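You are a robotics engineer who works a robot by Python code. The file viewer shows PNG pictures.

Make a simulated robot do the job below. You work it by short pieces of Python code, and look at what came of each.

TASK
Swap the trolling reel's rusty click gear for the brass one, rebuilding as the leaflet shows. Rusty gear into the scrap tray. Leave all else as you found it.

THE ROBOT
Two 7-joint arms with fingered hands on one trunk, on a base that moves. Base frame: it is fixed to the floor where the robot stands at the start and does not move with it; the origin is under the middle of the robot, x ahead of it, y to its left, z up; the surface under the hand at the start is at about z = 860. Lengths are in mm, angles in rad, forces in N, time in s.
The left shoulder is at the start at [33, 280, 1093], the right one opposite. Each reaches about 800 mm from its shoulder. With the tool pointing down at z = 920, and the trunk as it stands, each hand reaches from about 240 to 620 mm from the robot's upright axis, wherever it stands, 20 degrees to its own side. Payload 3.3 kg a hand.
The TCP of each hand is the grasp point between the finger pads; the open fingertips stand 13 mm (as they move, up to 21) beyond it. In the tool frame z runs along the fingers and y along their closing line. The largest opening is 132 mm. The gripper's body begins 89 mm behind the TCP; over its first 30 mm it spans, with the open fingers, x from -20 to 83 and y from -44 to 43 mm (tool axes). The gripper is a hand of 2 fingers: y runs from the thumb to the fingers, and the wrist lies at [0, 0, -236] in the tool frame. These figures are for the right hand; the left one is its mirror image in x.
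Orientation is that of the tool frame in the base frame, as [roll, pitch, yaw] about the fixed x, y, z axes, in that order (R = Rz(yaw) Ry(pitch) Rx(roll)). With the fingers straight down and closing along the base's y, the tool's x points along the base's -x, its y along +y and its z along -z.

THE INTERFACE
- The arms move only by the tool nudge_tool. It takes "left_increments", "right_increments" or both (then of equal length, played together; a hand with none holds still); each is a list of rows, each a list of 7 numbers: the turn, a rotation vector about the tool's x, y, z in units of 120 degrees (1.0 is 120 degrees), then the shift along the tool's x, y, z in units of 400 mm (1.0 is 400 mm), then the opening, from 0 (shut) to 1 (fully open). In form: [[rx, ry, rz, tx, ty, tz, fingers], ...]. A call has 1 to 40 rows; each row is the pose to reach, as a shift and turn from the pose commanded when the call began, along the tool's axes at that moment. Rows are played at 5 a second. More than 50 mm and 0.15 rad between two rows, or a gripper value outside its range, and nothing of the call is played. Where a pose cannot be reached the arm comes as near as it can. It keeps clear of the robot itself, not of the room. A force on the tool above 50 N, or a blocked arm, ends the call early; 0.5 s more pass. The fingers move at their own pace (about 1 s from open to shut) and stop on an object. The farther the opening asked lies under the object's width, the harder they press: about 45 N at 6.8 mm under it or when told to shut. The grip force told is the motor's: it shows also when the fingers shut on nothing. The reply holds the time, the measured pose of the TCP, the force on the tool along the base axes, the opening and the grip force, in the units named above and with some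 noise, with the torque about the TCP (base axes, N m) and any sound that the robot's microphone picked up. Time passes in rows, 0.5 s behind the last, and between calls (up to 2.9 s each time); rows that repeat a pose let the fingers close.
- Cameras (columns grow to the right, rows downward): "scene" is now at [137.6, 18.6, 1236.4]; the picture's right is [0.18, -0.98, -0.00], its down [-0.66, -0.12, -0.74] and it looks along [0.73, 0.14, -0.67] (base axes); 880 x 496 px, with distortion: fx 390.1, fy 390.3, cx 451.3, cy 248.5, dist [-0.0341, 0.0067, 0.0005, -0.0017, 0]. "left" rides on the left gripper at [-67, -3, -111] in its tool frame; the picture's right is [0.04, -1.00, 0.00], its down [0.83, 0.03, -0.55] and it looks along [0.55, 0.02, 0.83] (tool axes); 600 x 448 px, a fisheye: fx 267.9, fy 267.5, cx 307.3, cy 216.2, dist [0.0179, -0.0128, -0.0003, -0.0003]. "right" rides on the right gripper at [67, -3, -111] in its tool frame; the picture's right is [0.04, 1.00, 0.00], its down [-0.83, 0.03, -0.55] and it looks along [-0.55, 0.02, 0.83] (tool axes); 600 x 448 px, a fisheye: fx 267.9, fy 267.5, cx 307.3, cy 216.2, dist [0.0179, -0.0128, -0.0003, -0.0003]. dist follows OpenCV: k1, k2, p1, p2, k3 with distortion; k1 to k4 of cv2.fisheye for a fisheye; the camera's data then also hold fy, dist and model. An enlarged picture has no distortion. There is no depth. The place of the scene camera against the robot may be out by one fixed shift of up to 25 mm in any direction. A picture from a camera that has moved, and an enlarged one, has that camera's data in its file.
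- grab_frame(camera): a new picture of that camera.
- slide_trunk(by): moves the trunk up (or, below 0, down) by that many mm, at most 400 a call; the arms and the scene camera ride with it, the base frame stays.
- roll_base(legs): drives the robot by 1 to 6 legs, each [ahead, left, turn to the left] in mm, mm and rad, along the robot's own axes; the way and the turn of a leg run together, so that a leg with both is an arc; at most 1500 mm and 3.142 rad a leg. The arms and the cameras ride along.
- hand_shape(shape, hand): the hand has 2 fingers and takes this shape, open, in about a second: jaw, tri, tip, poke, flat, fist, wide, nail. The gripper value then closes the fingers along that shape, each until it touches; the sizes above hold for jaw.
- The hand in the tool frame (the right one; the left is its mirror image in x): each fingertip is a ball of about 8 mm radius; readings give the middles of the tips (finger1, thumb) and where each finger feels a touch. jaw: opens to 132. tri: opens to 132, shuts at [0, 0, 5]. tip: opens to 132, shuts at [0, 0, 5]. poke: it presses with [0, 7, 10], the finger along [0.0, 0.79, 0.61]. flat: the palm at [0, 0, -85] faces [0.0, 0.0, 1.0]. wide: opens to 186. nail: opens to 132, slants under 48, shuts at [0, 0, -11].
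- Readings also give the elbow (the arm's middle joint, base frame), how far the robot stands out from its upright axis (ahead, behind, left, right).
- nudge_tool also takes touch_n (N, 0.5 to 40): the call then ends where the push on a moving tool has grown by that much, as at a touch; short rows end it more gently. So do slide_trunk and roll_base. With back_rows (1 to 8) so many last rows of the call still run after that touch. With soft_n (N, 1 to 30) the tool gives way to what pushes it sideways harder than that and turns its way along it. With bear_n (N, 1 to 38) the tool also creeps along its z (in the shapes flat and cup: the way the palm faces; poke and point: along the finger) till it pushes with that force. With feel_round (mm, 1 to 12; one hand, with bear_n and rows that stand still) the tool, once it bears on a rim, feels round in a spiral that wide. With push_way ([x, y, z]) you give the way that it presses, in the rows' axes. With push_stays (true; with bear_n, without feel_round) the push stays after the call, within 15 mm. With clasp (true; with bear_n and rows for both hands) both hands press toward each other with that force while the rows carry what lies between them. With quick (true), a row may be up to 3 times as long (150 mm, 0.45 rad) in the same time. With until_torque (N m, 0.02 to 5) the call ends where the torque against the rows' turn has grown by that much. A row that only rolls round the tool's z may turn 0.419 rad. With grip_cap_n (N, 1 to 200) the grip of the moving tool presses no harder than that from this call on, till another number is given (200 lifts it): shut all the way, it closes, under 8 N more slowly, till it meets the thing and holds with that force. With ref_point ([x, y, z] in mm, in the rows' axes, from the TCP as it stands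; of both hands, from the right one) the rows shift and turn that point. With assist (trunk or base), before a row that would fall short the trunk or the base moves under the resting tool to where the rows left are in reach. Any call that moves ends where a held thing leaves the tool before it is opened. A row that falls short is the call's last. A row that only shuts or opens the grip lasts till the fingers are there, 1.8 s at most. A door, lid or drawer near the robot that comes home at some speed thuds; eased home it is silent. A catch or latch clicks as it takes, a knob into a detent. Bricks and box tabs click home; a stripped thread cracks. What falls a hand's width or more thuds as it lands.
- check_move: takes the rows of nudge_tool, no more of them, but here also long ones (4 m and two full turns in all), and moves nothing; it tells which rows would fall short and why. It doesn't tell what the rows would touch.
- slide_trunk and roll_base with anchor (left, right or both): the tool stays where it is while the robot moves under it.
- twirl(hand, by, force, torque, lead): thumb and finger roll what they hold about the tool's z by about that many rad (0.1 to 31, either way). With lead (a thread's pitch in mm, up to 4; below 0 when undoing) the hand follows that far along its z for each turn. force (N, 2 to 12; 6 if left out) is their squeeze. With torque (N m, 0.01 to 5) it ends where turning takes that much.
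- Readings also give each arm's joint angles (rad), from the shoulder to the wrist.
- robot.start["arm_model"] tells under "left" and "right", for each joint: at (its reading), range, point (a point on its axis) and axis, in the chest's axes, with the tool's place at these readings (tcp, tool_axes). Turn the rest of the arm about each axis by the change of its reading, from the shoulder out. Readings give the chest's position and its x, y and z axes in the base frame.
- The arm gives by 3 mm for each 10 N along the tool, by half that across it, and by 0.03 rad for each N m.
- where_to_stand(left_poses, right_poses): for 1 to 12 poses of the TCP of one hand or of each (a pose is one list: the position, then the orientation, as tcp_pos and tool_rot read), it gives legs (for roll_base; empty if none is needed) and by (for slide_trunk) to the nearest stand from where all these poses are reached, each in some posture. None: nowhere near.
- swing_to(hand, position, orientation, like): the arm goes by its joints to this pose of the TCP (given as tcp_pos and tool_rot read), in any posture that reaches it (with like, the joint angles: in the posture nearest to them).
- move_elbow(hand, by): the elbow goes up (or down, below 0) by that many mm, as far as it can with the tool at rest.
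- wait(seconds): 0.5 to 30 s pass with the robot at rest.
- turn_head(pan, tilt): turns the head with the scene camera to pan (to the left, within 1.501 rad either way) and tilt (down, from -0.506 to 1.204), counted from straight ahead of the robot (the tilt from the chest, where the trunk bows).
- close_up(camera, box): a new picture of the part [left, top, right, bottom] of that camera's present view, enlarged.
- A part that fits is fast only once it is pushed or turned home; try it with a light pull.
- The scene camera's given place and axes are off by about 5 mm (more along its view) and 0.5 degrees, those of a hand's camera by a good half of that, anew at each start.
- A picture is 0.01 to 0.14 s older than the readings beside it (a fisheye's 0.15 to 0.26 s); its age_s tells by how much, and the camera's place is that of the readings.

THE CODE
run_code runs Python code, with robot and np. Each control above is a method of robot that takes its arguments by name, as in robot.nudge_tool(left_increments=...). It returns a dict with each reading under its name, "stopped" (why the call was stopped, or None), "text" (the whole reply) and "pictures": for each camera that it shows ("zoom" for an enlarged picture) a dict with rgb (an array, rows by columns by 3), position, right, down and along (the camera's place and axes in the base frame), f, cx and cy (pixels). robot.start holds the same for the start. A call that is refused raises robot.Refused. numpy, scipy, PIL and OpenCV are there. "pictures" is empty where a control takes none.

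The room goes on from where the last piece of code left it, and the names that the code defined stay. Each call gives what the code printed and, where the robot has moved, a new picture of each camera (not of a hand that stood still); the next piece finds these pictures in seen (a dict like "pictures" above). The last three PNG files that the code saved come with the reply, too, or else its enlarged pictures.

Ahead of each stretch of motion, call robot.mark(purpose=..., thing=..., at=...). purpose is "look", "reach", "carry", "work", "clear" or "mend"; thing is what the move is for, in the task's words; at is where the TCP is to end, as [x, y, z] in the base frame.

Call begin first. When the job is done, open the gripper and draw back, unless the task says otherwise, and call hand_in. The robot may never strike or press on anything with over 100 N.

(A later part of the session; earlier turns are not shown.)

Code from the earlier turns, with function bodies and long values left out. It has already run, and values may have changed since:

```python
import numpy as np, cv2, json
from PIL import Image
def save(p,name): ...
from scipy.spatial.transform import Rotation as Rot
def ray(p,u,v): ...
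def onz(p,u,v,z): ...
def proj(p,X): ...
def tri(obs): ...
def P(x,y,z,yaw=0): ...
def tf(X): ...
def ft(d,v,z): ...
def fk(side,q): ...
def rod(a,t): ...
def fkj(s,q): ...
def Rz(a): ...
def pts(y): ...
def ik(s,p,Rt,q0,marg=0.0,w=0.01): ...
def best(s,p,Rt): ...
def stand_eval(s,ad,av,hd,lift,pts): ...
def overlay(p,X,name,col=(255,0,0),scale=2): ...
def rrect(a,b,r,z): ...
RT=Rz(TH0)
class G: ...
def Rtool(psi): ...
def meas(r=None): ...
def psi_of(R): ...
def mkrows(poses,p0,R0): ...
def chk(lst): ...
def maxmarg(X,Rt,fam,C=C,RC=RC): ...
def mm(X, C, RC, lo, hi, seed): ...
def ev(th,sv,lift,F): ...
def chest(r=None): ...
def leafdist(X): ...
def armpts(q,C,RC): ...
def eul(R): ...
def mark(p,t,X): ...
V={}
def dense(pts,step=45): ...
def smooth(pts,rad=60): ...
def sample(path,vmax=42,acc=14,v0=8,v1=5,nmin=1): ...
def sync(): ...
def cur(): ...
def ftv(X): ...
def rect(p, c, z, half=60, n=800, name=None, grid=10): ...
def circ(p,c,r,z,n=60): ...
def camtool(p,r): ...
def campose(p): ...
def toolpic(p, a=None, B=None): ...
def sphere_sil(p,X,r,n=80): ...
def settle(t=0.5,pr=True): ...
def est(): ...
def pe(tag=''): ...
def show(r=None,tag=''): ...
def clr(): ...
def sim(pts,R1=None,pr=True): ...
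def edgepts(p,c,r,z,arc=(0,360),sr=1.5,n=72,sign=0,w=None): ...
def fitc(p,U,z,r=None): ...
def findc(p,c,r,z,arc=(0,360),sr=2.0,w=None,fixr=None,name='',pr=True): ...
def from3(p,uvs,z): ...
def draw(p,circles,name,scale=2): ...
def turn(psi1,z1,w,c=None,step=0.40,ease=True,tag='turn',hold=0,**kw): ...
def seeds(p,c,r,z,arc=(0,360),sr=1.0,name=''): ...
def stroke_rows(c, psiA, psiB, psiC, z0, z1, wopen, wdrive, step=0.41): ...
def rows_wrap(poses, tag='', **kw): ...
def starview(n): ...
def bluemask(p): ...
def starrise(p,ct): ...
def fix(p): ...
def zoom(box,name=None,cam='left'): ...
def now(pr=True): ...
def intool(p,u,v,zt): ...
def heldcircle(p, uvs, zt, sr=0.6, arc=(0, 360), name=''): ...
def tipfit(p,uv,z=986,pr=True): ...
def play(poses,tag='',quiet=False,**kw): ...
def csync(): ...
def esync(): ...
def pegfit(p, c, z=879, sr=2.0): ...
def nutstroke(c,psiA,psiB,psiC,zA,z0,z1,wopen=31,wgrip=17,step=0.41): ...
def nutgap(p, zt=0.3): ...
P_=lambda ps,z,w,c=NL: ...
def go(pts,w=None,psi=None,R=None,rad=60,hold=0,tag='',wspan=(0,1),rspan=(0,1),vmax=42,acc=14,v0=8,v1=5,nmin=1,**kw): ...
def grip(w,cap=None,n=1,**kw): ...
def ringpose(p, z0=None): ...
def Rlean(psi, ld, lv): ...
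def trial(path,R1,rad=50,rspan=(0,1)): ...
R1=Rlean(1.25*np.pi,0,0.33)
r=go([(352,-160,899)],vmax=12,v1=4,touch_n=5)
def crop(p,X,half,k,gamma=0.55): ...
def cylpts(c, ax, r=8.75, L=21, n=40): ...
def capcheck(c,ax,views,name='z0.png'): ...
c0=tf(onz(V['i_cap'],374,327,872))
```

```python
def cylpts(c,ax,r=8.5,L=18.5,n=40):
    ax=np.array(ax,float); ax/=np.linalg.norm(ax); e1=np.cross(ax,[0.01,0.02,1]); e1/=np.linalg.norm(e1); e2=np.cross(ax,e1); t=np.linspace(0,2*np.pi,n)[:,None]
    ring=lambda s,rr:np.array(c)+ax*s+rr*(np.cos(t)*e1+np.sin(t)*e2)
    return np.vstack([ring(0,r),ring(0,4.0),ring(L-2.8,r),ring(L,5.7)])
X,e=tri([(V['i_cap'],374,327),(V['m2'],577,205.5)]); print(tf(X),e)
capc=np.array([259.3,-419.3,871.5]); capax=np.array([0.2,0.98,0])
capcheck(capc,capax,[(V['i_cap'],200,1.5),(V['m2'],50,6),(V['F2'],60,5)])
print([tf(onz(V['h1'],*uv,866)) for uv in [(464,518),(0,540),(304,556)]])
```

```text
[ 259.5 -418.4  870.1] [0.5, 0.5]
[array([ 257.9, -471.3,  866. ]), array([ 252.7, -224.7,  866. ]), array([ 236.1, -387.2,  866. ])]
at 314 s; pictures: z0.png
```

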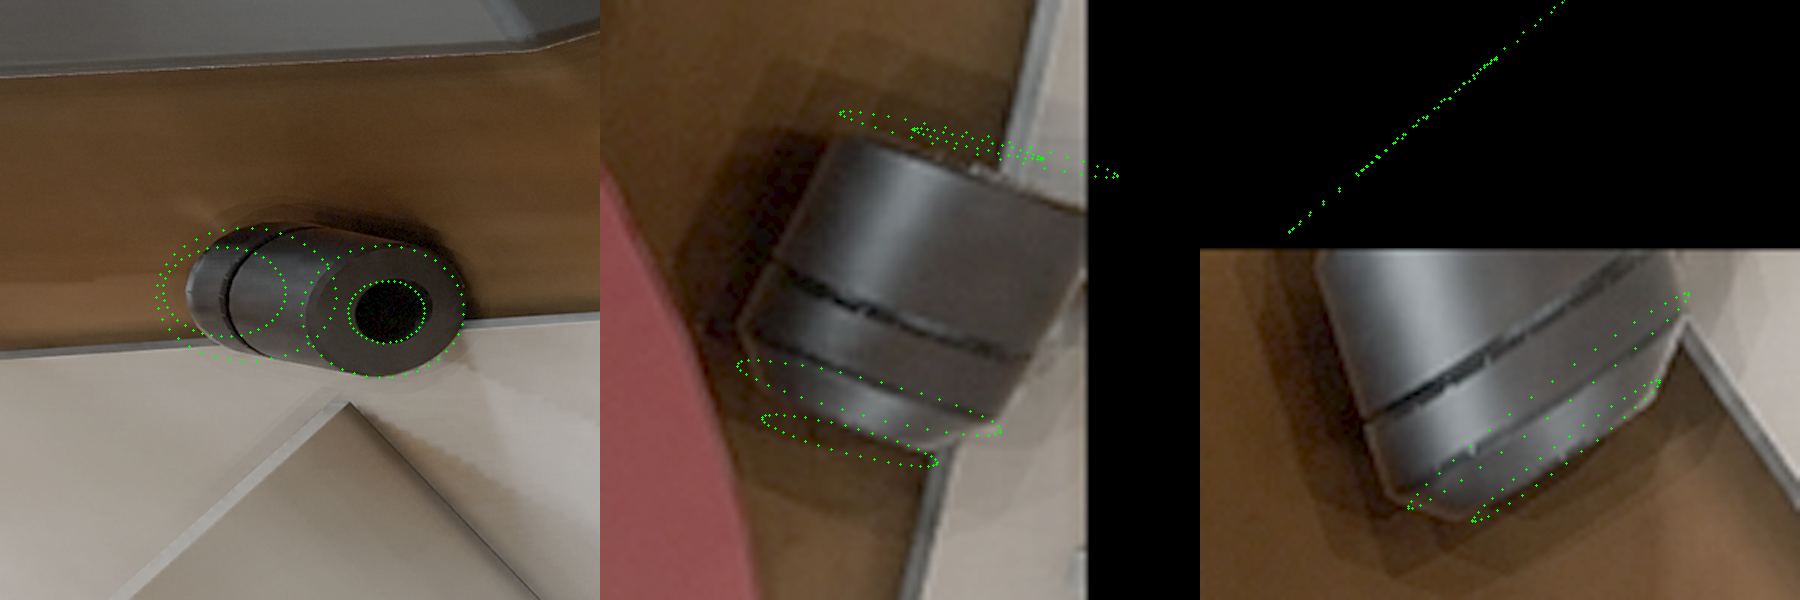

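```python
capm=np.array([261.4,-410.2,870.5])
def handspheres(w):
    S=[]
    for sg in (1,-1):
        tip=np.array([0,sg*(w/2+8.3),5]); k1=np.array([0,sg*(22+0.40*w),-18]); k2=np.array([0,sg*(41+0.2*w),-49]); b=np.array([0,sg*30,-90])
        for a,c,r0,r1 in ((tip,k1,8.5,12),(k1,k2,12,14.5),(k2,b,14.5,15)):
            for t in np.linspace(0,1,6): S.append([*(a+(c-a)*t),r0+(r1-r0)*t])
    for y in (-25,0,25):
        for z in (-108,-125): S.append([0,y,z,25])
    S+= [[-70,-3,-122,26],[-45,0,-135,18],[0,0,-155,40],[0,0,-190,45]]
    return np.array(S)
def envdist(X):
    X=np.atleast_2d(X); D={}
    D['sheet']=leafdist(X)
    def box(lo,hi): q=np.maximum(np.array(lo)-X,X-np.array(hi)); return np.linalg.norm(np.maximum(q,0),axis=1)+np.minimum(q.max(1),0)
    def cyl(c,r,z0,z1): q=np.c_[np.linalg.norm(X[:,:2]-c,axis=1)-r,np.maximum(z0-X[:,2],X[:,2]-z1)]; return np.linalg.norm(np.maximum(q,0),axis=1)+np.minimum(q.max(1),0)
    D['foot']=box((60,-474,850),(256.5,-40,865)); D['plate']=box((293,-470,850),(440,-301,880)); D['red']=cyl((366.6,-385.5),71.5,880,890)
    D['pillar']=np.minimum.reduce([cyl((307.3,-385.5),5.5,880,937.5),cyl((366.6,-445),5.5,880,956),cyl((366.6,-326),5.5,880,956),cyl((366.6,-385.5),4,880,987)])
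    a=np.array([242,866.]); b=np.array([178,1066.]); n=np.array([b[1]-a[1],a[0]-b[0]]); n/=np.linalg.norm(n)
    D['fin']=np.sqrt(np.maximum(0,(X[:,[0,2]]-a)@n)**2+np.maximum(0,abs(X[:,1]+390)-4)**2+np.maximum(0,X[:,2]-1066)**2)
    return D
def handclear(X,R,w):
    S=handspheres(w); Pw=np.array(X)+S[:,:3]@(RT.T@R).T
    return {k:round(float((d-S[:,3]).min()),1) for k,d in envdist(Pw).items()}
def Rcap(phi,psi=np.pi-0.2): return Rtool(psi)@Rot.from_rotvec([0,phi,0]).as_matrix()
C,RC=chest()
for phi in (-0.25,-0.33,-0.4,-0.5):
    R=Rcap(phi); zt=RT.T@R[:,2]; X=capm+np.array([0,0,3])-5*zt
    o=[]
    for seed in ([0.58,1.93,-1.36,1.23,-0.9,0.5,0.6],[0.1,2.0,-1.2,1.3,-0.5,0.6,0.9],[-0.3,2.0,-1.0,1.4,-0.2,0.6,1.1]):
        q,e,m,_=ik('left',RC.T@(ft(*X)-C),RC.T@R,seed,0.05); seg,Pw,_=armpts(q,C,RC); d=leafdist(seg); o.append(([int(d[i*10:i*10+10].min()) for i in range(4)],round(float(m),2)))
    print(phi,zt,X,handclear(X,R,30),o)
```

```text
-0.25 [-0.2  0.  -1. ] [ 262.6 -410.4  878.3] {'sheet': 41.5, 'foot': 0.0, 'plate': 12.4, 'red': 10.4, 'pillar': 4.0, 'fin': 4.7} [([179, 104, 107, 110], 0.46), ([204, 101, 100, 110], 0.55), ([208, 97, 96, 110], 0.48)]
-0.33 [-0.3  0.1 -0.9] [ 263.  -410.5  878.2] {'sheet': 49.9, 'foot': 0.0, 'plate': 11.0, 'red': 8.4, 'pillar': -1.4, 'fin': 16.3} [([159, 108, 126, 127], 0.33), ([189, 108, 115, 127], 0.59), ([196, 105, 108, 127], 0.51)]
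-0.4 [-0.4  0.1 -0.9] [ 263.3 -410.6  878.1] {'sheet': 57.8, 'foot': 0.0, 'plate': 9.7, 'red': 6.4, 'pillar': -5.8, 'fin': 16.7} [([133, 104, 144, 142], 0.13), ([177, 111, 125, 142], 0.62), ([185, 109, 118, 142], 0.54)]
-0.5 [-0.5  0.1 -0.9] [ 263.7 -410.7  877.9] {'sheet': 69.7, 'foot': 0.0, 'plate': 7.6, 'red': 3.5, 'pillar': -10.9, 'fin': 16.7} [([151, 109, 143, 161], 0.56), ([160, 110, 136, 162], 0.51), ([165, 110, 131, 162], 0.44)]
at 314 s; pictures: none, as the robot has not moved
```

```python
RCp=Rcap(-0.29,np.pi-0.1); zt=RT.T@RCp[:,2]; XC=capm+np.array([0,0,3])-5*zt; print(XC,handclear(XC,RCp,30))
def pathclear(path,R1,w,rad=40,rspan=(0,1)):
    p0,R0=G.cmd; rv=Rot.from_matrix(R0.T@R1).as_rotvec(); X=sample(smooth([cur()]+path,rad),vmax=10,v0=10,v1=10); n=len(X); worst={}
    for i,x in enumerate(X):
        for k,v in handclear(x,R0@Rot.from_rotvec(rv*np.clip(((i+1)/n-rspan[0])/(rspan[1]-rspan[0]),0,1)).as_matrix(),w).items():
            if v<worst.get(k,(1e9,))[0]: worst[k]=(v,x.round().tolist())
    print(worst)
esync()
path=[(357,-175,975),(360,-290,1030),(335,-420,1020),(283,-420,965),(268,-414,925)]
pathclear(path,RCp,30,rspan=(0.1,0.7)); trial(path,RCp,40,(0.1,0.7))
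for z in (915,900,885): print(handclear((264,-411,z),RCp,30))
```

```text
[ 262.8 -410.3  878.3] {'sheet': 45.0, 'foot': 0.4, 'plate': 14.4, 'red': 12.6, 'pillar': 5.3, 'fin': 10.5}
{'sheet': (23.1, [285.0, -418.0, 961.0]), 'foot': (47.3, [268.0, -414.0, 925.0]), 'plate': (38.4, [268.0, -414.0, 925.0]), 'red': (31.6, [268.0, -414.0, 925.0]), 'pillar': (13.9, [272.0, -415.0, 934.0]), 'fin': (30.0, [268.0, -414.0, 925.0])}
every row is in reach
   sim min clearance 100 max err 0.0 min margin 0.34
{'sheet': 27.7, 'foot': 36.9, 'plate': 32.8, 'red': 27.9, 'pillar': 15.5, 'fin': 22.6}
{'sheet': 35.2, 'foot': 21.9, 'plate': 23.4, 'red': 20.7, 'pillar': 12.6, 'fin': 18.2}
{'sheet': 42.7, 'foot': 7.2, 'plate': 16.5, 'red': 14.0, 'pillar': 6.6, 'fin': 13.7}
at 314 s; pictures: scene
```

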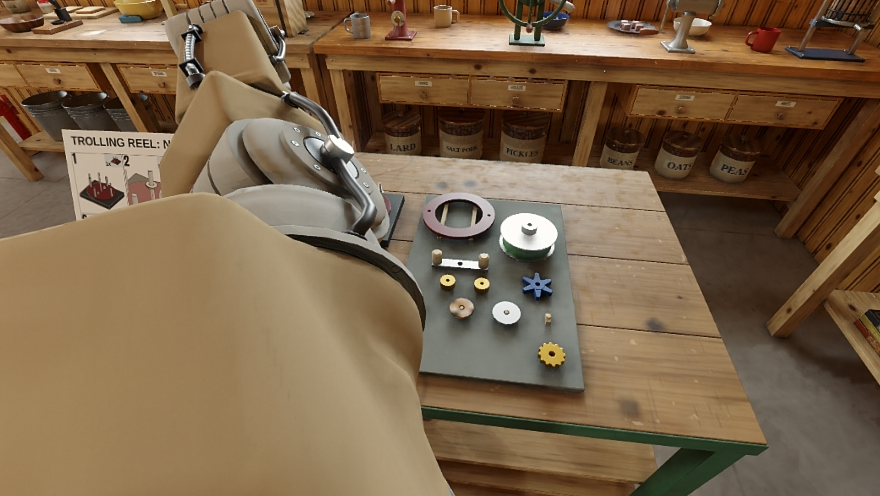

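```python
import time
p=robot.grab_frame(camera='left')['pictures']['left']; save(p,'l0.png')
s=robot.grab_frame(camera='scene')['pictures']['scene']; save(s,'s0.png')
print(list(V.keys()))
print(cur(), G.g, G.W)
```

```text
['a', 'a_rests', 'a_dow', 'b', 'b1', 'b2', 'c', 'c1', 'c2', 'd', 'd1', 'd2', 'z0', 'e', 'e1', 'capgrip', 'cap1', 'f', 'g', 'g1', 'g2', 'g3', 'g4', 'h', 'h1', 'h2', 'crankgrip', 'crankmat', 'i', 'i_cap', 'i_rest', 'i_dow', 'j', 'j1', 'j2', 'k', 'k1', 'k2', 'l', 'l1', 'l2', 'm', 'm1', 'm2', 'n', 'n1', 'n2', 'o', 'o1', 'o2', 'p', 'p1', 'p2', 'q', 'q1', 'q4', 'q3', 'r', 'r1', 'r2', 's1', 'sw_grip', 'sw_up', 't1', 't2', 'sw_rest', 'u1', 'bw_grip', 'bw_up', 'v1', 'v2', 'bw_rest', 'w1', 'x1', 'x2', 'nut1', 'y1', 'tray', 'nut2', 'A2', 'A3', 'A4', 'B2', 'ring_grip', 'ring_grip_full', 'ring_up', 'C2', 'ring_mat', 'D3', 'E2', 'spool_grip', 'spool_up', 'spool_mat', 'F2', 'F1', 'gear_grip', 'gear_up', 'tray_after']
[ 351.9 -161.1  898.5] 0.3484848484848485 132.0
at 314 s; pictures: l0.png, s0.png
```

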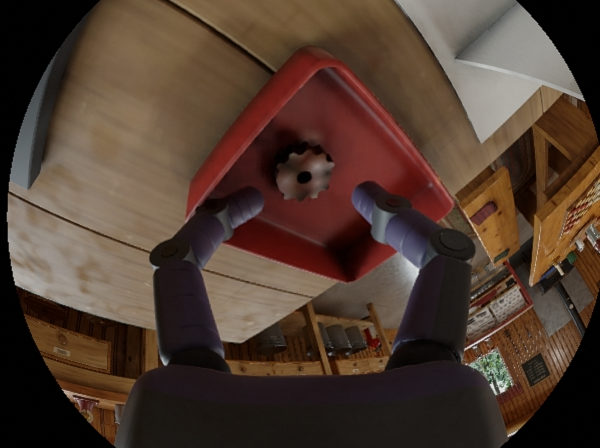

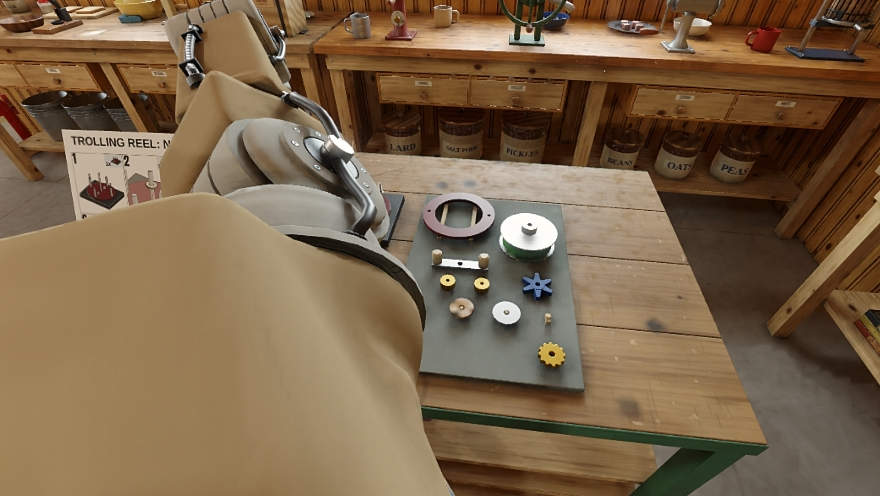

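```python
RCp=Rcap(-0.29,np.pi-0.1); XC=np.array([262.8,-410.3,878.3])
mark('mend','black cap (fell on the bench)',XC)
r=go([(357,-175,975),(360,-290,1030),(335,-420,1020),(283,-420,965),(268,-414,925)],R=RCp,w=30,rad=40,rspan=(0.1,0.7))
clr(); settle()
V['cap2']=G.pic; z=zoom([225,90,395,260],'z1.png'); V['cap2z']=z
```

```text
t317.6 tcp [ 272.1 -413.9  924.8] psi 3.049 lean -0.278 0.023 F [0.6 0.2 0. ] M [0.0, 0.02, 0.02] w 30.0 gf 0.1
   leaflet clearance upper/fore/wrist/hand [221, 135, 128, 113] elbow [ 167. -427. 1348.] q [0.073, 2.1, -1.199, 1.541, -0.658, 0.78, 0.852]
 t318.1 tcp [ 272.1 -414.   924.8] psi 3.051 lean -0.278 0.023 F [ 0.2 -0.3 -0. ] M [-0.01, -0.02, 0.0] w 30.0 gf 0.2
   cam-tcp [ 271.5 -413.   924.3] psi 3.0508 lean -0.2786 0.0250 cmd [ 268. -414.  925.]
at 318 s; pictures: scene, left, z1.png
```

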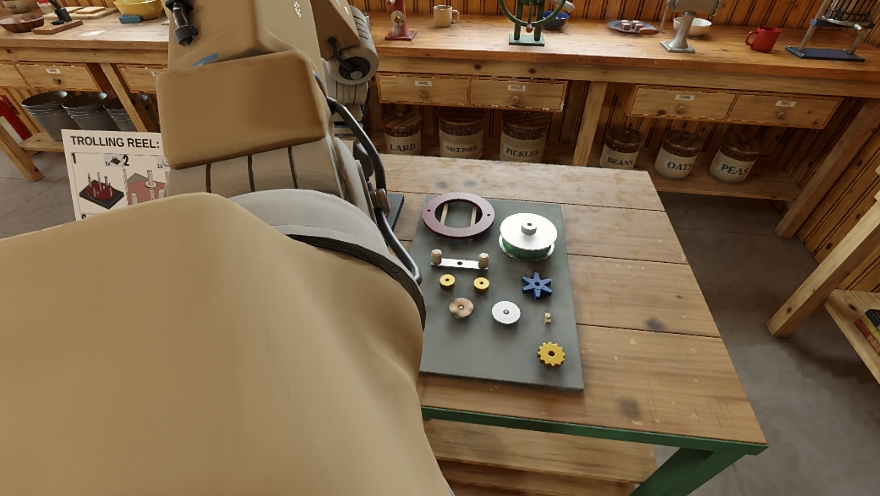

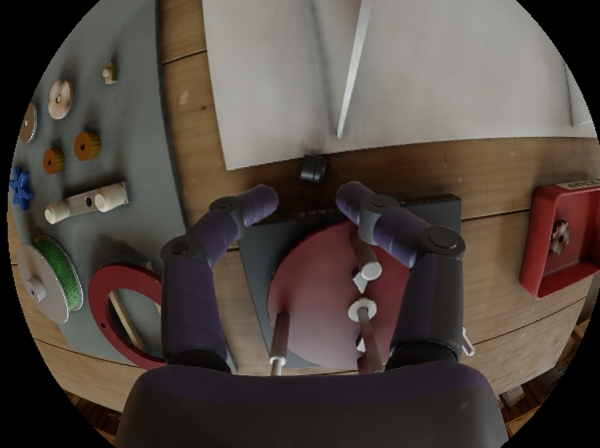

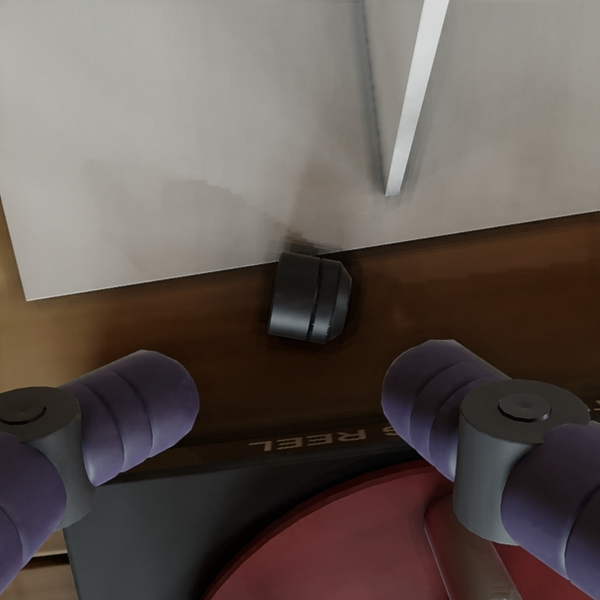

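```python
z=zoom([283,138,343,198],'z1.png'); V['cap2zz']=z
im=np.clip((z['rgb']/255.)**0.55*300,0,255).astype(np.uint8); Image.fromarray(im).save('z1.png')
print(z['f'],z['cx'],z['cy'],tf(z['position']))
print(proj(z,ft(261.4,-410.2,870.5)))
```

```text
2238.2 250.6 714.4 [ 237.8 -407.  1053.1]
[[278.9 325.7]]
at 318 s; pictures: z1.png
```

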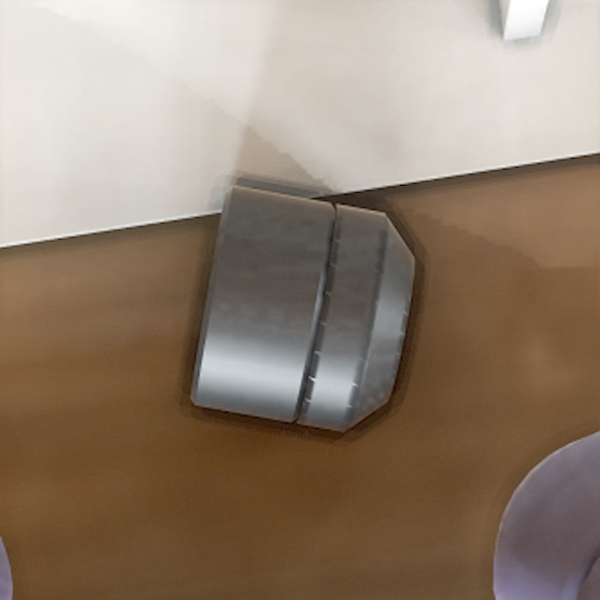

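```python
for zc in (868.5,870.5):
    P=[tf(onz(z,u,v,zc)) for u,v in [(229,186),(192,403),(414,260),(390,402),(386,212),(346,431)]]
    a=(P[0]+P[1])/2; b=(P[2]+P[3])/2
    print(zc,'open',a,'closed',b,'len',np.linalg.norm(b-a),'dia',np.linalg.norm(P[0]-P[1]),np.linalg.norm(P[4]-P[5]),'topdia',np.linalg.norm(P[2]-P[3]),'axis',(b-a)/np.linalg.norm(b-a), 'c',(a+b)/2)
for zf in (860,862,865):
    print('foot edge',zf,tf(onz(z,0,247,zf)),tf(onz(z,600,153,zf)))
for ph in (-0.29,-0.2,-0.1):
  for ps in (np.pi-0.1,np.pi-0.2):
    R=Rcap(ph,ps); 
    for X in ((262.8,-410.3,878.3),(262,-409,877)):
        print(ph,round(ps,2),X,'tipmid',np.array(X)+RT.T@R[:,2]*5,handclear(X,R,30))
```

```text
868.5 open [ 258.6 -415.5  868.5] closed [ 263.4 -400.3  868.5] len 15.955620624676426 dia 17.817150597739342 18.065711512076206 topdia 11.704988820392932 axis [0.3 1.  0. ] c [ 261.  -407.9  868.5]
870.5 open [ 258.3 -415.4  870.5] closed [ 263.2 -400.4  870.5] len 15.782771265622204 dia 17.6241350370516 17.87000325796473 topdia 11.578187120670218 axis [0.3 1.  0. ] c [ 260.7 -407.9  870.5]
foot edge 860 [ 253.2 -433.1  860. ] [ 251.9 -382.   860. ]
foot edge 862 [ 253.  -432.8  862. ] [ 251.8 -382.2  862. ]
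foot edge 865 [ 252.8 -432.4  865. ] [ 251.6 -382.6  865. ]
-0.29 3.04 (262.8, -410.3, 878.3) tipmid [ 261.4 -410.2  873.5] {'sheet': 45.0, 'foot': 0.4, 'plate': 14.4, 'red': 12.7, 'pillar': 5.3, 'fin': 10.5}
-0.29 3.04 (262, -409, 877) tipmid [ 260.6 -408.9  872.2] {'sheet': 44.9, 'foot': -1.1, 'plate': 14.6, 'red': 13.0, 'pillar': 5.7, 'fin': 9.0}
-0.29 2.94 (262.8, -410.3, 878.3) tipmid [ 261.4 -410.   873.5] {'sheet': 45.6, 'foot': 0.0, 'plate': 11.7, 'red': 9.5, 'pillar': 1.4, 'fin': 10.5}
-0.29 2.94 (262, -409, 877) tipmid [ 260.6 -408.7  872.2] {'sheet': 45.6, 'foot': -1.3, 'plate': 11.8, 'red': 9.7, 'pillar': 2.2, 'fin': 9.1}
-0.2 3.04 (262.8, -410.3, 878.3) tipmid [ 261.8 -410.2  873.4] {'sheet': 36.2, 'foot': 0.4, 'plate': 15.6, 'red': 14.4, 'pillar': 11.1, 'fin': -1.8}
-0.2 3.04 (262, -409, 877) tipmid [ 261.  -408.9  872.1] {'sheet': 36.1, 'foot': -1.1, 'plate': 15.8, 'red': 15.1, 'pillar': 11.9, 'fin': -3.4}
-0.2 2.94 (262.8, -410.3, 878.3) tipmid [ 261.8 -410.1  873.4] {'sheet': 37.0, 'foot': -0.1, 'plate': 12.8, 'red': 11.1, 'pillar': 7.0, 'fin': -2.2}
-0.2 2.94 (262, -409, 877) tipmid [ 261.  -408.8  872.1] {'sheet': 37.0, 'foot': -1.4, 'plate': 13.0, 'red': 11.7, 'pillar': 8.0, 'fin': -3.5}
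-0.1 3.04 (262.8, -410.3, 878.3) tipmid [ 262.3 -410.3  873.3] {'sheet': 27.4, 'foot': 0.5, 'plate': 16.7, 'red': 16.2, 'pillar': 17.3, 'fin': -14.6}
-0.1 3.04 (262, -409, 877) tipmid [ 261.5 -409.   872. ] {'sheet': 27.4, 'foot': -1.0, 'plate': 17.1, 'red': 16.9, 'pillar': 18.3, 'fin': -16.3}
-0.1 2.94 (262.8, -410.3, 878.3) tipmid [ 262.3 -410.2  873.3] {'sheet': 28.4, 'foot': -0.1, 'plate': 13.9, 'red': 12.9, 'pillar': 13.3, 'fin': -16.2}
-0.1 2.94 (262, -409, 877) tipmid [ 261.5 -408.9  872. ] {'sheet': 28.4, 'foot': -1.5, 'plate': 14.2, 'red': 13.5, 'pillar': 14.4, 'fin': -17.5}
at 318 s; pictures: none, as the robot has not moved
```

```python
csync(); RCp=Rcap(-0.285,np.pi-0.14); XC=np.array([262.8,-408.0,877.0])
pathclear([(265,-409,895),tuple(XC)],RCp,28)
mark('mend','black cap (fell on the bench)',XC)
r=go([(265,-409,895),tuple(XC)],R=RCp,w=28,rad=15,vmax=5,v0=4,v1=2,acc=2,rspan=(0,0.6),touch_n=2.5)
settle(); z=zoom([245,125,375,255],'z1.png')
```

```text
{'sheet': (32.4, [269.0, -412.0, 915.0]), 'foot': (-1.1, [263.0, -408.0, 877.0]), 'plate': (12.9, [263.0, -408.0, 877.0]), 'red': (11.2, [263.0, -408.0, 877.0]), 'pillar': (4.4, [263.0, -408.0, 877.0]), 'fin': (8.8, [263.0, -408.0, 877.0])}
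 t320.6 tcp [ 261.7 -410.3  878.4] psi 3.015 lean -0.279 0.033 F [ 0.7 -0.   0. ] M [-0.01, -0.0, -0.01] w 29.0 gf 0.1
 t321.1 tcp [ 262.1 -410.2  878.1] psi 3.013 lean -0.277 0.037 F [ 0.3 -0.6  0.5] M [-0.03, 0.02, 0.0] w 29.0 gf 0.1
   cam-tcp [ 262.4 -408.3  877.3] psi 3.0141 lean -0.2769 0.0389 cmd [ 262.8 -408.   877. ]
at 321 s; pictures: scene, left, z1.png
```

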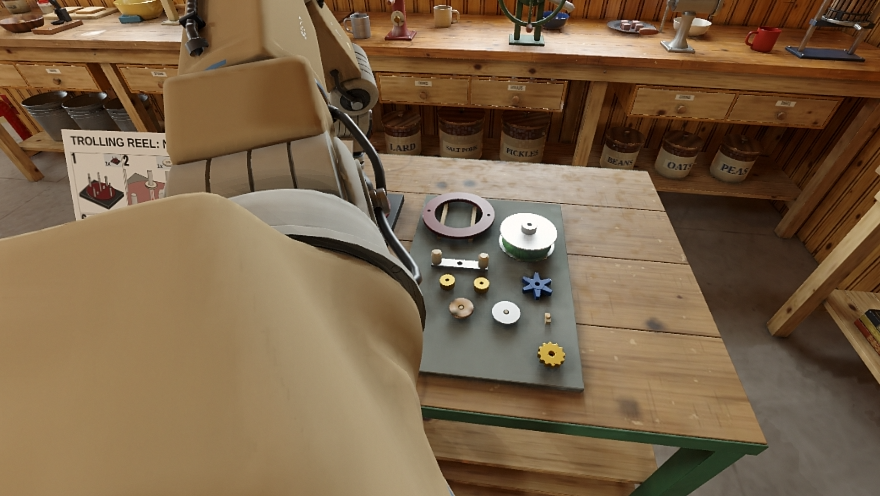

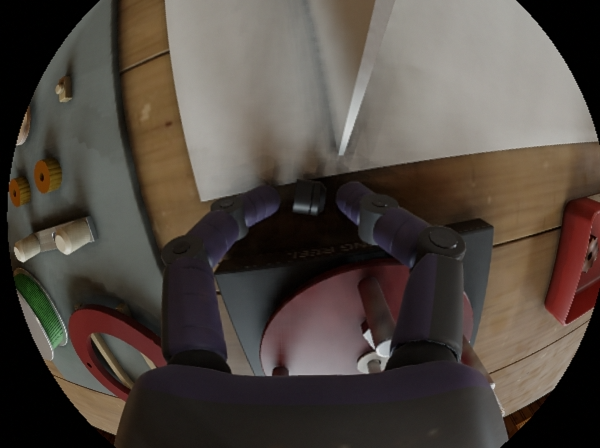

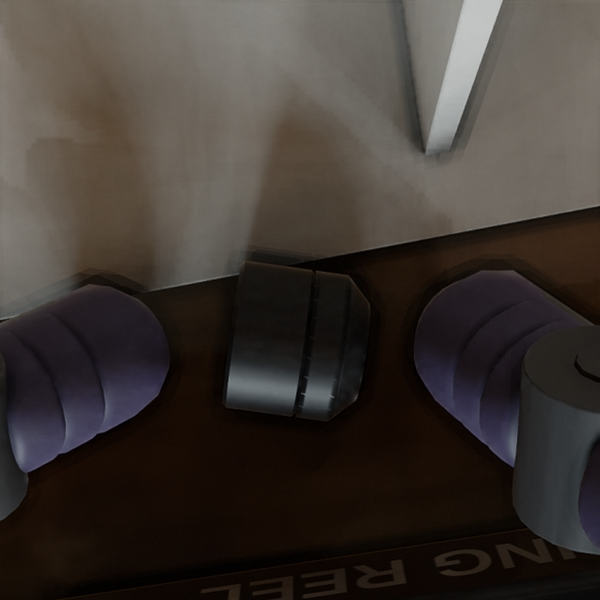

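```python
r=grip(10,cap=4,n=3); settle(); z=zoom([260,145,360,245],'z1.png'); V['cap_grip']=z
```

```text
grip t322.5 tcp [ 262.1 -409.9  877.9] psi 3.013 lean -0.277 0.037 F [ 0.  -0.1 -0.3] M [-0.01, -0.02, 0.0] w 14.2 gf 3.9
   > left_touch: [[0.1, 9.7, 1.8], [-0.9, -7.1, 4.2]]
 t323.0 tcp [ 262.1 -409.9  877.9] psi 3.013 lean -0.277 0.037 F [ 0.1 -0.2 -0.1] M [0.01, -0.02, -0.02] w 14.2 gf 4.1
   > left_touch: [[-0.2, 8.1, 2.1], [-0.7, -7.4, 3.5]]
   cam-tcp [ 262.3 -408.2  877.2] psi 3.0141 lean -0.2770 0.0391 cmd [ 262.8 -408.   877. ]
at 323 s; pictures: scene, left, z1.png
```

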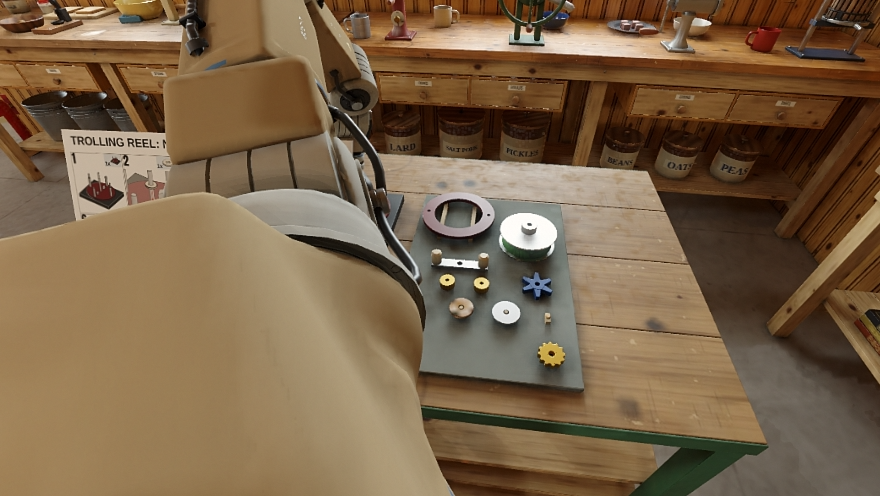

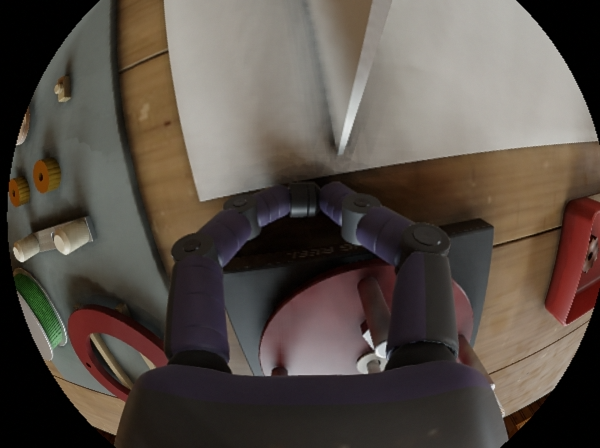

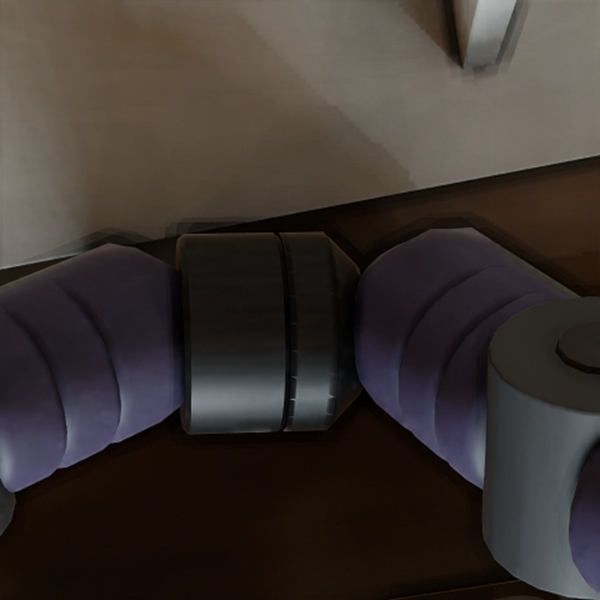

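```python
C,RC=chest(); seg,Pw,_=armpts(np.array(G.st['left_joint angles']),C,RC); print(Pw.round())
am=robot.start['arm_model']['left']; print([j['range'] for j in am['joints']] if 'joints' in am else am)
def matdist(X):
    X=np.atleast_2d(X)
    def cyl(c,r,z1): q=np.c_[np.linalg.norm(X[:,:2]-c,axis=1)-r,X[:,2]-z1]; return np.linalg.norm(np.maximum(q,0),axis=1)+np.minimum(q.max(1),0)
    L=[cyl((384,-594),72,885),cyl((326,-729),52,898),cyl((326,-729),12,912),cyl((250,-610),50,877),cyl((250,-568),10,900),cyl((250,-652),10,900),cyl((206,-652),12,883),cyl((206,-595),12,883),cyl((216,-745),27,882),cyl((153,-624),19,890),cyl((152,-694),22,890),cyl((151.5,-758.5),8,890),cyl((152,-560),8,890),cyl((86,-759),19,892)]
    return np.minimum.reduce(L)
def matclear(X,R,w):
    S=handspheres(w); Pw=np.array(X)+S[:,:3]@(RT.T@R).T
    return float((matdist(Pw)-S[:,3]).min()), float((Pw[6:18,2]-S[6:18,3]).min()-869.5), float((Pw[36:,2]-S[36:,3]).min()-869.5)
def chain(seq,q=None,n=8):
    C,RC=chest(); q=np.array(G.st['left_joint angles']) if q is None else q; X0,R0=cur(),G.cmd[1]; worst=[1e9,0,1e9]
    for X1,R1 in seq:
        rv=Rot.from_matrix(R0.T@R1).as_rotvec()
        for t in np.linspace(0,1,n+1)[1:]:
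            q,e,m,_=ik('left',RC.T@(ft(*(X0+(np.array(X1)-X0)*t))-C),RC.T@R0@Rot.from_rotvec(rv*t).as_matrix(),q,0.02,w=0.01)
            seg,Pw,R=armpts(q,C,RC); worst=[min(worst[0],leafdist(seg).min()),max(worst[1],e),min(worst[2],m)]
        X0,R0=np.array(X1,float),R1
    return np.round(worst,2),q
w0,q0=chain([((268,-414,930),RCp),((300,-500,980),RCp),((280,-600,960),Rtool(np.pi))]); print(w0,q0)
```

```text
[[-133. -567. 1225.]
 [ -73. -538. 1224.]
 [  -2. -502. 1260.]
 [ 178. -422. 1318.]
 [ 307. -442. 1167.]
 [ 327. -415. 1104.]
 [ 312. -413. 1051.]
 [ 261. -407.  877.]]
{'at': [2.68222, -0.2166, -2.35427, 1.12225, -1.26414, 1.33343, -2.04151], 'range': [[-1.15192, 2.96706], [-0.40143, 2.56563], [-2.56563, 2.56563], [0.03491, 2.51327], [-1.46608, 1.46608], [-2.00713, 2.00713], [-3.00197, 3.00197]], 'point': [[16.1, 214.8, 0.6], [16.1, 280.8, 0.6], [53.6, 262.1, 77.2], [157.3, 198.8, 243.3], [299.3, 59.9, 266.7], [361.7, 91.1, 254.4], [365.5, 91.0, 199.5]], 'axis': [[0.0, -1.0, 0.0006], [-0.8979, 0.0003, 0.4402], [-0.4299, 0.2145, -0.877], [0.703, 0.6891, -0.1761], [-0.1418, -0.1069, -0.9841], [-0.4523, 0.8913, -0.0317], [-0.0693, 0.0003, 0.9976]], 'slides': [False, False, False, False, False, False, False], 'tcp': [378.0, 91.0, 18.6], 'tool_axes': [[-0.9976, 0.0002, -0.0693], [0.0002, 1.0, -0.0003], [0.0693, -0.0003, -0.9976]]}
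[108.3   0.    0.4] [-0.1  2.2 -0.5  1.9 -0.8  0.4  1.5]
at 323 s; pictures: none, as the robot has not moved
```

```python
res=[]
for loc in [(100,-640),(100,-690),(100,-590),(430,-720),(425,-760),(275,-535),(215,-535)]:
    for psp in np.arange(0,8)*np.pi/4:
        if psp>4.0: continue
        for opt in (1,-1):
            psg=psp+opt*np.pi/2
            if not(-0.7<psg<4.0): continue
            h=np.array([-np.sin(psp),np.cos(psp)])
            # lean about tool y: positive phi tips tool z toward tool +x
            a=np.radians(55 if opt==1 else 35); 
            sg=-1 if opt==1 else 1
            R1=Rcap(sg*a,psg); R2=Rcap(sg*a-sg*np.pi/2,psg)
            z1=RT.T@R1[:,2]; z2=RT.T@R2[:,2]; assert z1[:2]@h>0.5 and z2[:2]@h<-0.5
            c=np.array([*loc,878.5]); X0=c+[0,0,5]; X1=c-5*z1; X2=c-5*z2
            seq=[((loc[0],loc[1],930),Rtool((np.pi+psp)/2)),(X0,Rtool(psp)),(X1,R1),(X2,R2)]
            w,q=chain(seq,q0.copy(),n=5)
            mc=[matclear(X0,Rtool(psp),30),matclear(X1,R1,30),matclear(X2,R2,30)]
            res.append((loc,round(psp,2),opt,w.tolist(),np.round(np.min(mc,0),1).tolist()))
for r_ in res:
    if r_[3][1]<1 and r_[4][0]>3 and r_[3][0]>80: print(r_)
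```

```text
at 323 s; pictures: none, as the robot has not moved
```

```python
for r_ in res:
    if r_[3][1]<25: print(r_)
```

```text
((275, -535), np.float64(1.57), -1, [61.12, 0.28, 0.02], [-17.3, 10.2, 46.9])
((215, -535), np.float64(1.57), -1, [48.5, 24.63, 0.02], [-3.6, 10.2, 46.9])
at 323 s; pictures: none, as the robot has not moved
```

```python
def stage(loc,psp,opt,a1=None):
    psg=psp+opt*np.pi/2
    a=np.radians(a1 if a1 is not None else (55 if opt==1 else 35)); sg=-1 if opt==1 else 1
    R1=Rcap(sg*a,psg); R2=Rcap(sg*a-sg*np.pi/2,psg); z1=RT.T@R1[:,2]; z2=RT.T@R2[:,2]
    c=np.array([*loc,878.5]); X0=c+[0,0,5]; X1=c-5*z1; X2=c-5*z2
    return [((loc[0],loc[1],930),Rtool((np.pi+psp)/2)),(X0,Rtool(psp)),(X1,R1),(X2,R2)]
def chain2(seq,q,X0,R0,n=5):
    C,RC=chest(); out=[]
    for X1,R1 in seq:
        rv=Rot.from_matrix(R0.T@R1).as_rotvec(); worst=[1e9,0,1e9]
        for t in np.linspace(0,1,n+1)[1:]:
            q,e,m,_=ik('left',RC.T@(ft(*(X0+(np.array(X1)-X0)*t))-C),RC.T@R0@Rot.from_rotvec(rv*t).as_matrix(),q,0.02,w=0.01)
            seg,Pw,R=armpts(q,C,RC); worst=[min(worst[0],leafdist(seg).min()),max(worst[1],e),min(worst[2],m)]
        out.append((int(worst[0]),round(float(worst[1]),1),round(float(worst[2]),2))); X0,R0=np.array(X1,float),R1
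    return out,q
res=[]
for loc in [(100,-640),(100,-690),(430,-720),(425,-760),(275,-535)]:
    for psp in np.arange(0,6)*np.pi/4:
        for opt in (1,-1):
            if not(-0.7<psp+opt*np.pi/2<4.0): continue
            seq=stage(loc,psp,opt); o,q=chain2(seq,q0.copy(),np.array([280,-600,960.]),Rtool(np.pi))
            mc=np.round(np.min([matclear(X,R,30) for X,R in seq[1:]],0),1).tolist()
            print(loc,round(psp,2),opt,o,mc)
```

```text
(100, -640) 0.0 1 [(138, 26.9, 0.02), (168, 23.9, 0.02), (134, 116.1, 0.02), (72, 27.1, 0.02)] [-6.7, 10.2, 46.9]
(100, -640) 0.79 1 [(138, 27.0, 0.02), (168, 23.9, 0.02), (156, 54.7, 0.02), (97, 81.9, 0.02)] [-10.3, 10.2, 46.9]
(100, -640) 1.57 1 [(138, 27.0, 0.02), (168, 23.9, 0.02), (138, 0.0, 0.02), (149, 122.7, 0.02)] [-2.7, 10.2, 46.9]
(100, -640) 1.57 -1 [(138, 27.0, 0.02), (168, 23.9, 0.02), (132, 0.1, 0.05), (166, 220.4, 0.02)] [-1.1, 10.2, 46.9]
(100, -640) 2.36 1 [(138, 27.0, 0.02), (168, 24.0, 0.02), (12, 0.1, 0.15), (38, 152.4, 0.02)] [-3.0, 10.2, 46.9]
(100, -640) 2.36 -1 [(138, 27.0, 0.02), (168, 24.0, 0.02), (45, 15.6, 0.02), (121, 170.6, 0.02)] [2.7, 10.2, 46.9]
(100, -640) 3.14 -1 [(138, 27.0, 0.02), (168, 24.0, 0.02), (73, 52.3, 0.02), (109, 116.1, 0.02)] [-6.7, 10.2, 46.9]
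(100, -640) 3.93 -1 [(138, 27.0, 0.02), (168, 24.0, 0.02), (61, 84.7, 0.02), (149, 68.1, 0.02)] [-10.3, 10.2, 46.9]
(100, -690) 0.0 1 [(148, 0.0, 0.03), (216, 0.0, 0.04), (166, 149.7, 0.02), (77, 58.3, 0.02)] [-10.3, 10.2, 46.9]
(100, -690) 0.79 1 [(148, 0.0, 0.03), (216, 0.0, 0.04), (194, 81.8, 0.02), (60, 78.9, 0.02)] [-10.3, 10.2, 46.9]
(100, -690) 1.57 1 [(148, 0.0, 0.03), (216, 0.0, 0.04), (164, 15.7, 0.02), (188, 104.5, 0.02)] [-8.2, 10.2, 46.9]
(100, -690) 1.57 -1 [(148, 0.0, 0.03), (216, 0.0, 0.04), (165, 0.1, 0.14), (210, 210.5, 0.02)] [-8.2, 10.2, 46.9]
(100, -690) 2.36 1 [(148, 0.0, 0.03), (216, 0.0, 0.04), (23, 0.1, 0.24), (78, 144.1, 0.02)] [-12.2, 10.2, 46.9]
(100, -690) 2.36 -1 [(148, 0.0, 0.03), (216, 0.0, 0.04), (86, 0.1, 0.05), (164, 192.1, 0.02)] [-6.9, 10.2, 46.9]
(100, -690) 3.14 -1 [(148, 0.0, 0.03), (216, 0.0, 0.04), (78, 39.2, 0.02), (162, 149.7, 0.02)] [-10.3, 10.2, 46.9]
(100, -690) 3.93 -1 [(148, 0.1, 0.03), (162, 15.8, 0.02), (60, 78.9, 0.02), (194, 81.8, 0.02)] [-10.3, 10.2, 46.9]
(430, -720) 0.0 1 [(180, 6.4, 0.02), (211, 32.1, 0.02), (235, 248.4, 0.02), (105, 165.6, 0.02)] [2.2, 10.2, 46.9]
(430, -720) 0.79 1 [(180, 6.4, 0.02), (211, 32.1, 0.02), (234, 284.4, 0.02), (137, 198.2, 0.02)] [0.8, 10.2, 46.9]
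(430, -720) 1.57 1 [(180, 6.4, 0.02), (211, 32.0, 0.02), (171, 259.7, 0.02), (184, 181.5, 0.02)] [6.2, 10.2, 46.9]
(430, -720) 1.57 -1 [(180, 6.4, 0.02), (211, 32.0, 0.02), (180, 172.9, 0.02), (198, 97.4, 0.02)] [5.2, 10.2, 46.9]
(430, -720) 2.36 1 [(180, 6.3, 0.02), (211, 31.9, 0.02), (101, 169.6, 0.02), (131, 111.1, 0.02)] [3.8, 10.2, 46.9]
(430, -720) 2.36 -1 [(180, 6.3, 0.02), (211, 31.9, 0.02), (135, 105.0, 0.02), (173, 137.5, 0.02)] [-9.1, 10.2, 46.9]
(430, -720) 3.14 -1 [(180, 6.3, 0.02), (211, 31.9, 0.02), (106, 8.4, 0.02), (164, 248.4, 0.02)] [2.2, 10.2, 46.9]
(430, -720) 3.93 -1 [(180, 6.4, 0.02), (211, 31.9, 0.02), (152, 4.7, 0.02), (203, 284.4, 0.02)] [0.8, 10.2, 46.9]
(425, -760) 0.0 1 [(186, 21.0, 0.02), (224, 46.8, 0.02), (245, 273.7, 0.02), (122, 189.3, 0.02)] [-0.1, 10.2, 46.9]
(425, -760) 0.79 1 [(186, 20.9, 0.02), (224, 46.8, 0.02), (241, 300.1, 0.02), (165, 213.5, 0.02)] [8.4, 10.2, 46.9]
(425, -760) 1.57 1 [(186, 20.9, 0.02), (224, 46.8, 0.02), (179, 268.9, 0.02), (194, 191.9, 0.02)] [7.7, 10.2, 46.9]
(425, -760) 1.57 -1 [(186, 20.9, 0.02), (224, 46.8, 0.02), (191, 183.4, 0.02), (210, 109.7, 0.02)] [-2.0, 10.2, 46.9]
(425, -760) 2.36 1 [(186, 20.9, 0.02), (224, 46.7, 0.02), (110, 174.8, 0.02), (144, 118.1, 0.02)] [-0.8, 10.2, 46.9]
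(425, -760) 2.36 -1 [(186, 20.9, 0.02), (224, 46.7, 0.02), (149, 112.2, 0.02), (187, 162.9, 0.02)] [-9.1, 10.2, 46.9]
(425, -760) 3.14 -1 [(186, 20.9, 0.02), (224, 46.7, 0.02), (123, 18.3, 0.02), (182, 273.7, 0.02)] [-0.1, 10.2, 46.9]
(425, -760) 3.93 -1 [(186, 20.9, 0.02), (224, 46.7, 0.02), (182, 20.6, 0.02), (225, 300.1, 0.02)] [8.4, 10.2, 46.9]
(275, -535) 0.0 1 [(89, 0.0, 0.29), (87, 0.0, 0.3), (107, 72.0, 0.02), (33, 0.1, 0.09)] [-8.2, 10.2, 46.9]
(275, -535) 0.79 1 [(89, 0.0, 0.32), (87, 0.0, 0.33), (131, 109.7, 0.02), (6, 16.3, 0.02)] [-8.2, 10.2, 46.9]
(275, -535) 1.57 1 [(89, 0.0, 0.34), (88, 0.0, 0.36), (112, 81.7, 0.02), (60, 0.5, 0.02)] [-10.1, 10.2, 46.9]
(275, -535) 1.57 -1 [(89, 0.0, 0.34), (88, 0.0, 0.36), (95, 0.1, 0.09), (61, 0.2, 0.02)] [-17.3, 10.2, 46.9]
(275, -535) 2.36 1 [(89, 0.0, 0.37), (88, 0.0, 0.39), (21, 1.1, 0.02), (2, 372.9, 0.02)] [-10.5, 10.2, 46.9]
(275, -535) 2.36 -1 [(89, 0.0, 0.37), (88, 0.0, 0.39), (72, 0.1, 0.45), (87, 57.0, 0.02)] [-10.5, 10.2, 46.9]
(275, -535) 3.14 -1 [(89, 0.0, 0.38), (88, 0.0, 0.41), (28, 0.1, 0.43), (57, 72.0, 0.02)] [-8.2, 10.2, 46.9]
(275, -535) 3.93 -1 [(89, 0.0, 0.39), (88, 0.0, 0.44), (6, 0.1, 0.27), (14, 109.7, 0.02)] [-8.2, 10.2, 46.9]
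at 323 s; pictures: none, as the robot has not moved
```

```python
def leanrange(loc,psg,q0):
    C,RC=chest(); o,qv=chain2([((loc[0],loc[1],930),Rtool((np.pi+psg)/2)),((loc[0],loc[1],883.5),Rtool(psg))],q0.copy(),np.array([280,-600,960.]),Rtool(np.pi),n=6)
    if o[-1][1]>1: return None
    out=[]
    for sg in (-1,1):   # -1: camera goes up (wrist away from the camera side)
        q=qv.copy(); amax=0
        for a in np.arange(5,75,5):
            R=Rcap(sg*np.radians(a),psg); X=np.array([*loc,878.5])-5*(RT.T@R[:,2])
            q,e,m,_=ik('left',RC.T@(ft(*X)-C),RC.T@R,q,0.05,w=0.01); seg,Pw,_=armpts(q,C,RC)
            if e>1 or leafdist(seg).min()<80 or matclear(X,R,30)[2]<15: break
            amax=a
        out.append(int(amax))
    return out
for loc in [(292,-535),(200,-535),(105,-690),(255,-765),(290,-660),(255,-700),(185,-785),(400,-690)]:
    print(loc,[(round(ps,2),leanrange(loc,ps,q0)) for ps in np.arange(-1,11)*np.pi/8])
```

```text
(292, -535) [(np.float64(-0.39), [0, 30]), (np.float64(0.0), [5, 30]), (np.float64(0.39), [40, 35]), (np.float64(0.79), [40, 40]), (np.float64(1.18), [40, 30]), (np.float64(1.57), [35, 5]), (np.float64(1.96), [30, 5]), (np.float64(2.36), [30, 0]), (np.float64(2.75), [30, 5]), (np.float64(3.14), [30, 5]), (np.float64(3.53), [35, 40]), (np.float64(3.93), [40, 40])]
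(200, -535) [(np.float64(-0.39), [0, 0]), (np.float64(0.0), [0, 0]), (np.float64(0.39), [0, 0]), (np.float64(0.79), [0, 0]), (np.float64(1.18), [0, 0]), (np.float64(1.57), [0, 0]), (np.float64(1.96), [0, 0]), (np.float64(2.36), [0, 0]), (np.float64(2.75), [0, 0]), (np.float64(3.14), [0, 0]), (np.float64(3.53), [0, 0]), (np.float64(3.93), [0, 0])]
(105, -690) [(np.float64(-0.39), [0, 40]), (np.float64(0.0), [5, 45]), (np.float64(0.39), [10, 45]), (np.float64(0.79), [15, 35]), (np.float64(1.18), [15, 30]), (np.float64(1.57), [20, 5]), (np.float64(1.96), [25, 0]), (np.float64(2.36), [35, 0]), (np.float64(2.75), [40, 0]), (np.float64(3.14), [45, 5]), (np.float64(3.53), [55, 5]), (np.float64(3.93), None)]
(255, -765) [(np.float64(-0.39), [40, 15]), (np.float64(0.0), [30, 20]), (np.float64(0.39), [20, 25]), (np.float64(0.79), [15, 40]), (np.float64(1.18), [10, 45]), (np.float64(1.57), [10, 40]), (np.float64(1.96), [10, 40]), (np.float64(2.36), [10, 45]), (np.float64(2.75), [15, 40]), (np.float64(3.14), [20, 30]), (np.float64(3.53), [25, 20]), (np.float64(3.93), [40, 15])]
(290, -660) [(np.float64(-0.39), [45, 20]), (np.float64(0.0), [40, 25]), (np.float64(0.39), [35, 30]), (np.float64(0.79), [30, 40]), (np.float64(1.18), [25, 40]), (np.float64(1.57), [20, 25]), (np.float64(1.96), [20, 25]), (np.float64(2.36), [20, 25]), (np.float64(2.75), [20, 40]), (np.float64(3.14), [25, 40]), (np.float64(3.53), [30, 35]), (np.float64(3.93), [40, 30])]
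(255, -700) [(np.float64(-0.39), [40, 20]), (np.float64(0.0), [35, 25]), (np.float64(0.39), [30, 35]), (np.float64(0.79), [25, 45]), (np.float64(1.18), [20, 35]), (np.float64(1.57), [20, 30]), (np.float64(1.96), [20, 30]), (np.float64(2.36), [20, 35]), (np.float64(2.75), [20, 40]), (np.float64(3.14), [25, 35]), (np.float64(3.53), [35, 30]), (np.float64(3.93), [45, 25])]
(185, -785) [(np.float64(-0.39), [25, 20]), (np.float64(0.0), [20, 25]), (np.float64(0.39), [15, 35]), (np.float64(0.79), [10, 45]), (np.float64(1.18), [10, 40]), (np.float64(1.57), [10, 40]), (np.float64(1.96), [10, 40]), (np.float64(2.36), [15, 40]), (np.float64(2.75), [20, 25]), (np.float64(3.14), [25, 20]), (np.float64(3.53), [35, 15]), (np.float64(3.93), [50, 10])]
(400, -690) [(np.float64(-0.39), [55, 0]), (np.float64(0.0), [45, 0]), (np.float64(0.39), [35, 0]), (np.float64(0.79), [15, 0]), (np.float64(1.18), [0, 20]), (np.float64(1.57), [0, 40]), (np.float64(1.96), [0, 40]), (np.float64(2.36), [0, 40]), (np.float64(2.75), [0, 45]), (np.float64(3.14), [0, 45]), (np.float64(3.53), [0, 35]), (np.float64(3.93), [0, 15])]
at 323 s; pictures: none, as the robot has not moved
```

```python
print([(ps,leanrange((301,-538),ps,q0)) for ps in (3.7,3.8,3.93)])
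path=[(268,-413,925),(280,-450,945),(301,-530,935),(301,-538,893)]
pathclear(path,Rtool(2.33),15,rad=30,rspan=(0.3,0.85)); trial(path,Rtool(2.33),rad=30,rspan=(0.3,0.85))
print(matclear((301,-538,886),Rtool(2.33),26))
print(chain([((268,-413,925),RCp),((280,-450,945),RCp),((301,-530,935),Rtool(2.33)),((301,-538,886),Rtool(2.33))]))
```

```text
[(3.7, [35, 40]), (3.8, [40, 40]), (3.93, [40, 40])]
{'sheet': (24.0, [277.0, -442.0, 939.0]), 'foot': (8.8, [264.0, -409.0, 887.0]), 'plate': (17.3, [264.0, -409.0, 887.0]), 'red': (14.4, [264.0, -409.0, 887.0]), 'pillar': (6.6, [264.0, -409.0, 887.0]), 'fin': (12.9, [264.0, -409.0, 887.0])}
every row is in reach
   sim min clearance 97 max err 0.0 min margin 0.36
(6.598335242853096, 22.5, 99.5)
(array([106.3,   0. ,   0.3]), array([-0.1,  2.1, -0.8,  1.8, -0.6,  0.3,  0.5]))
at 323 s; pictures: scene
```

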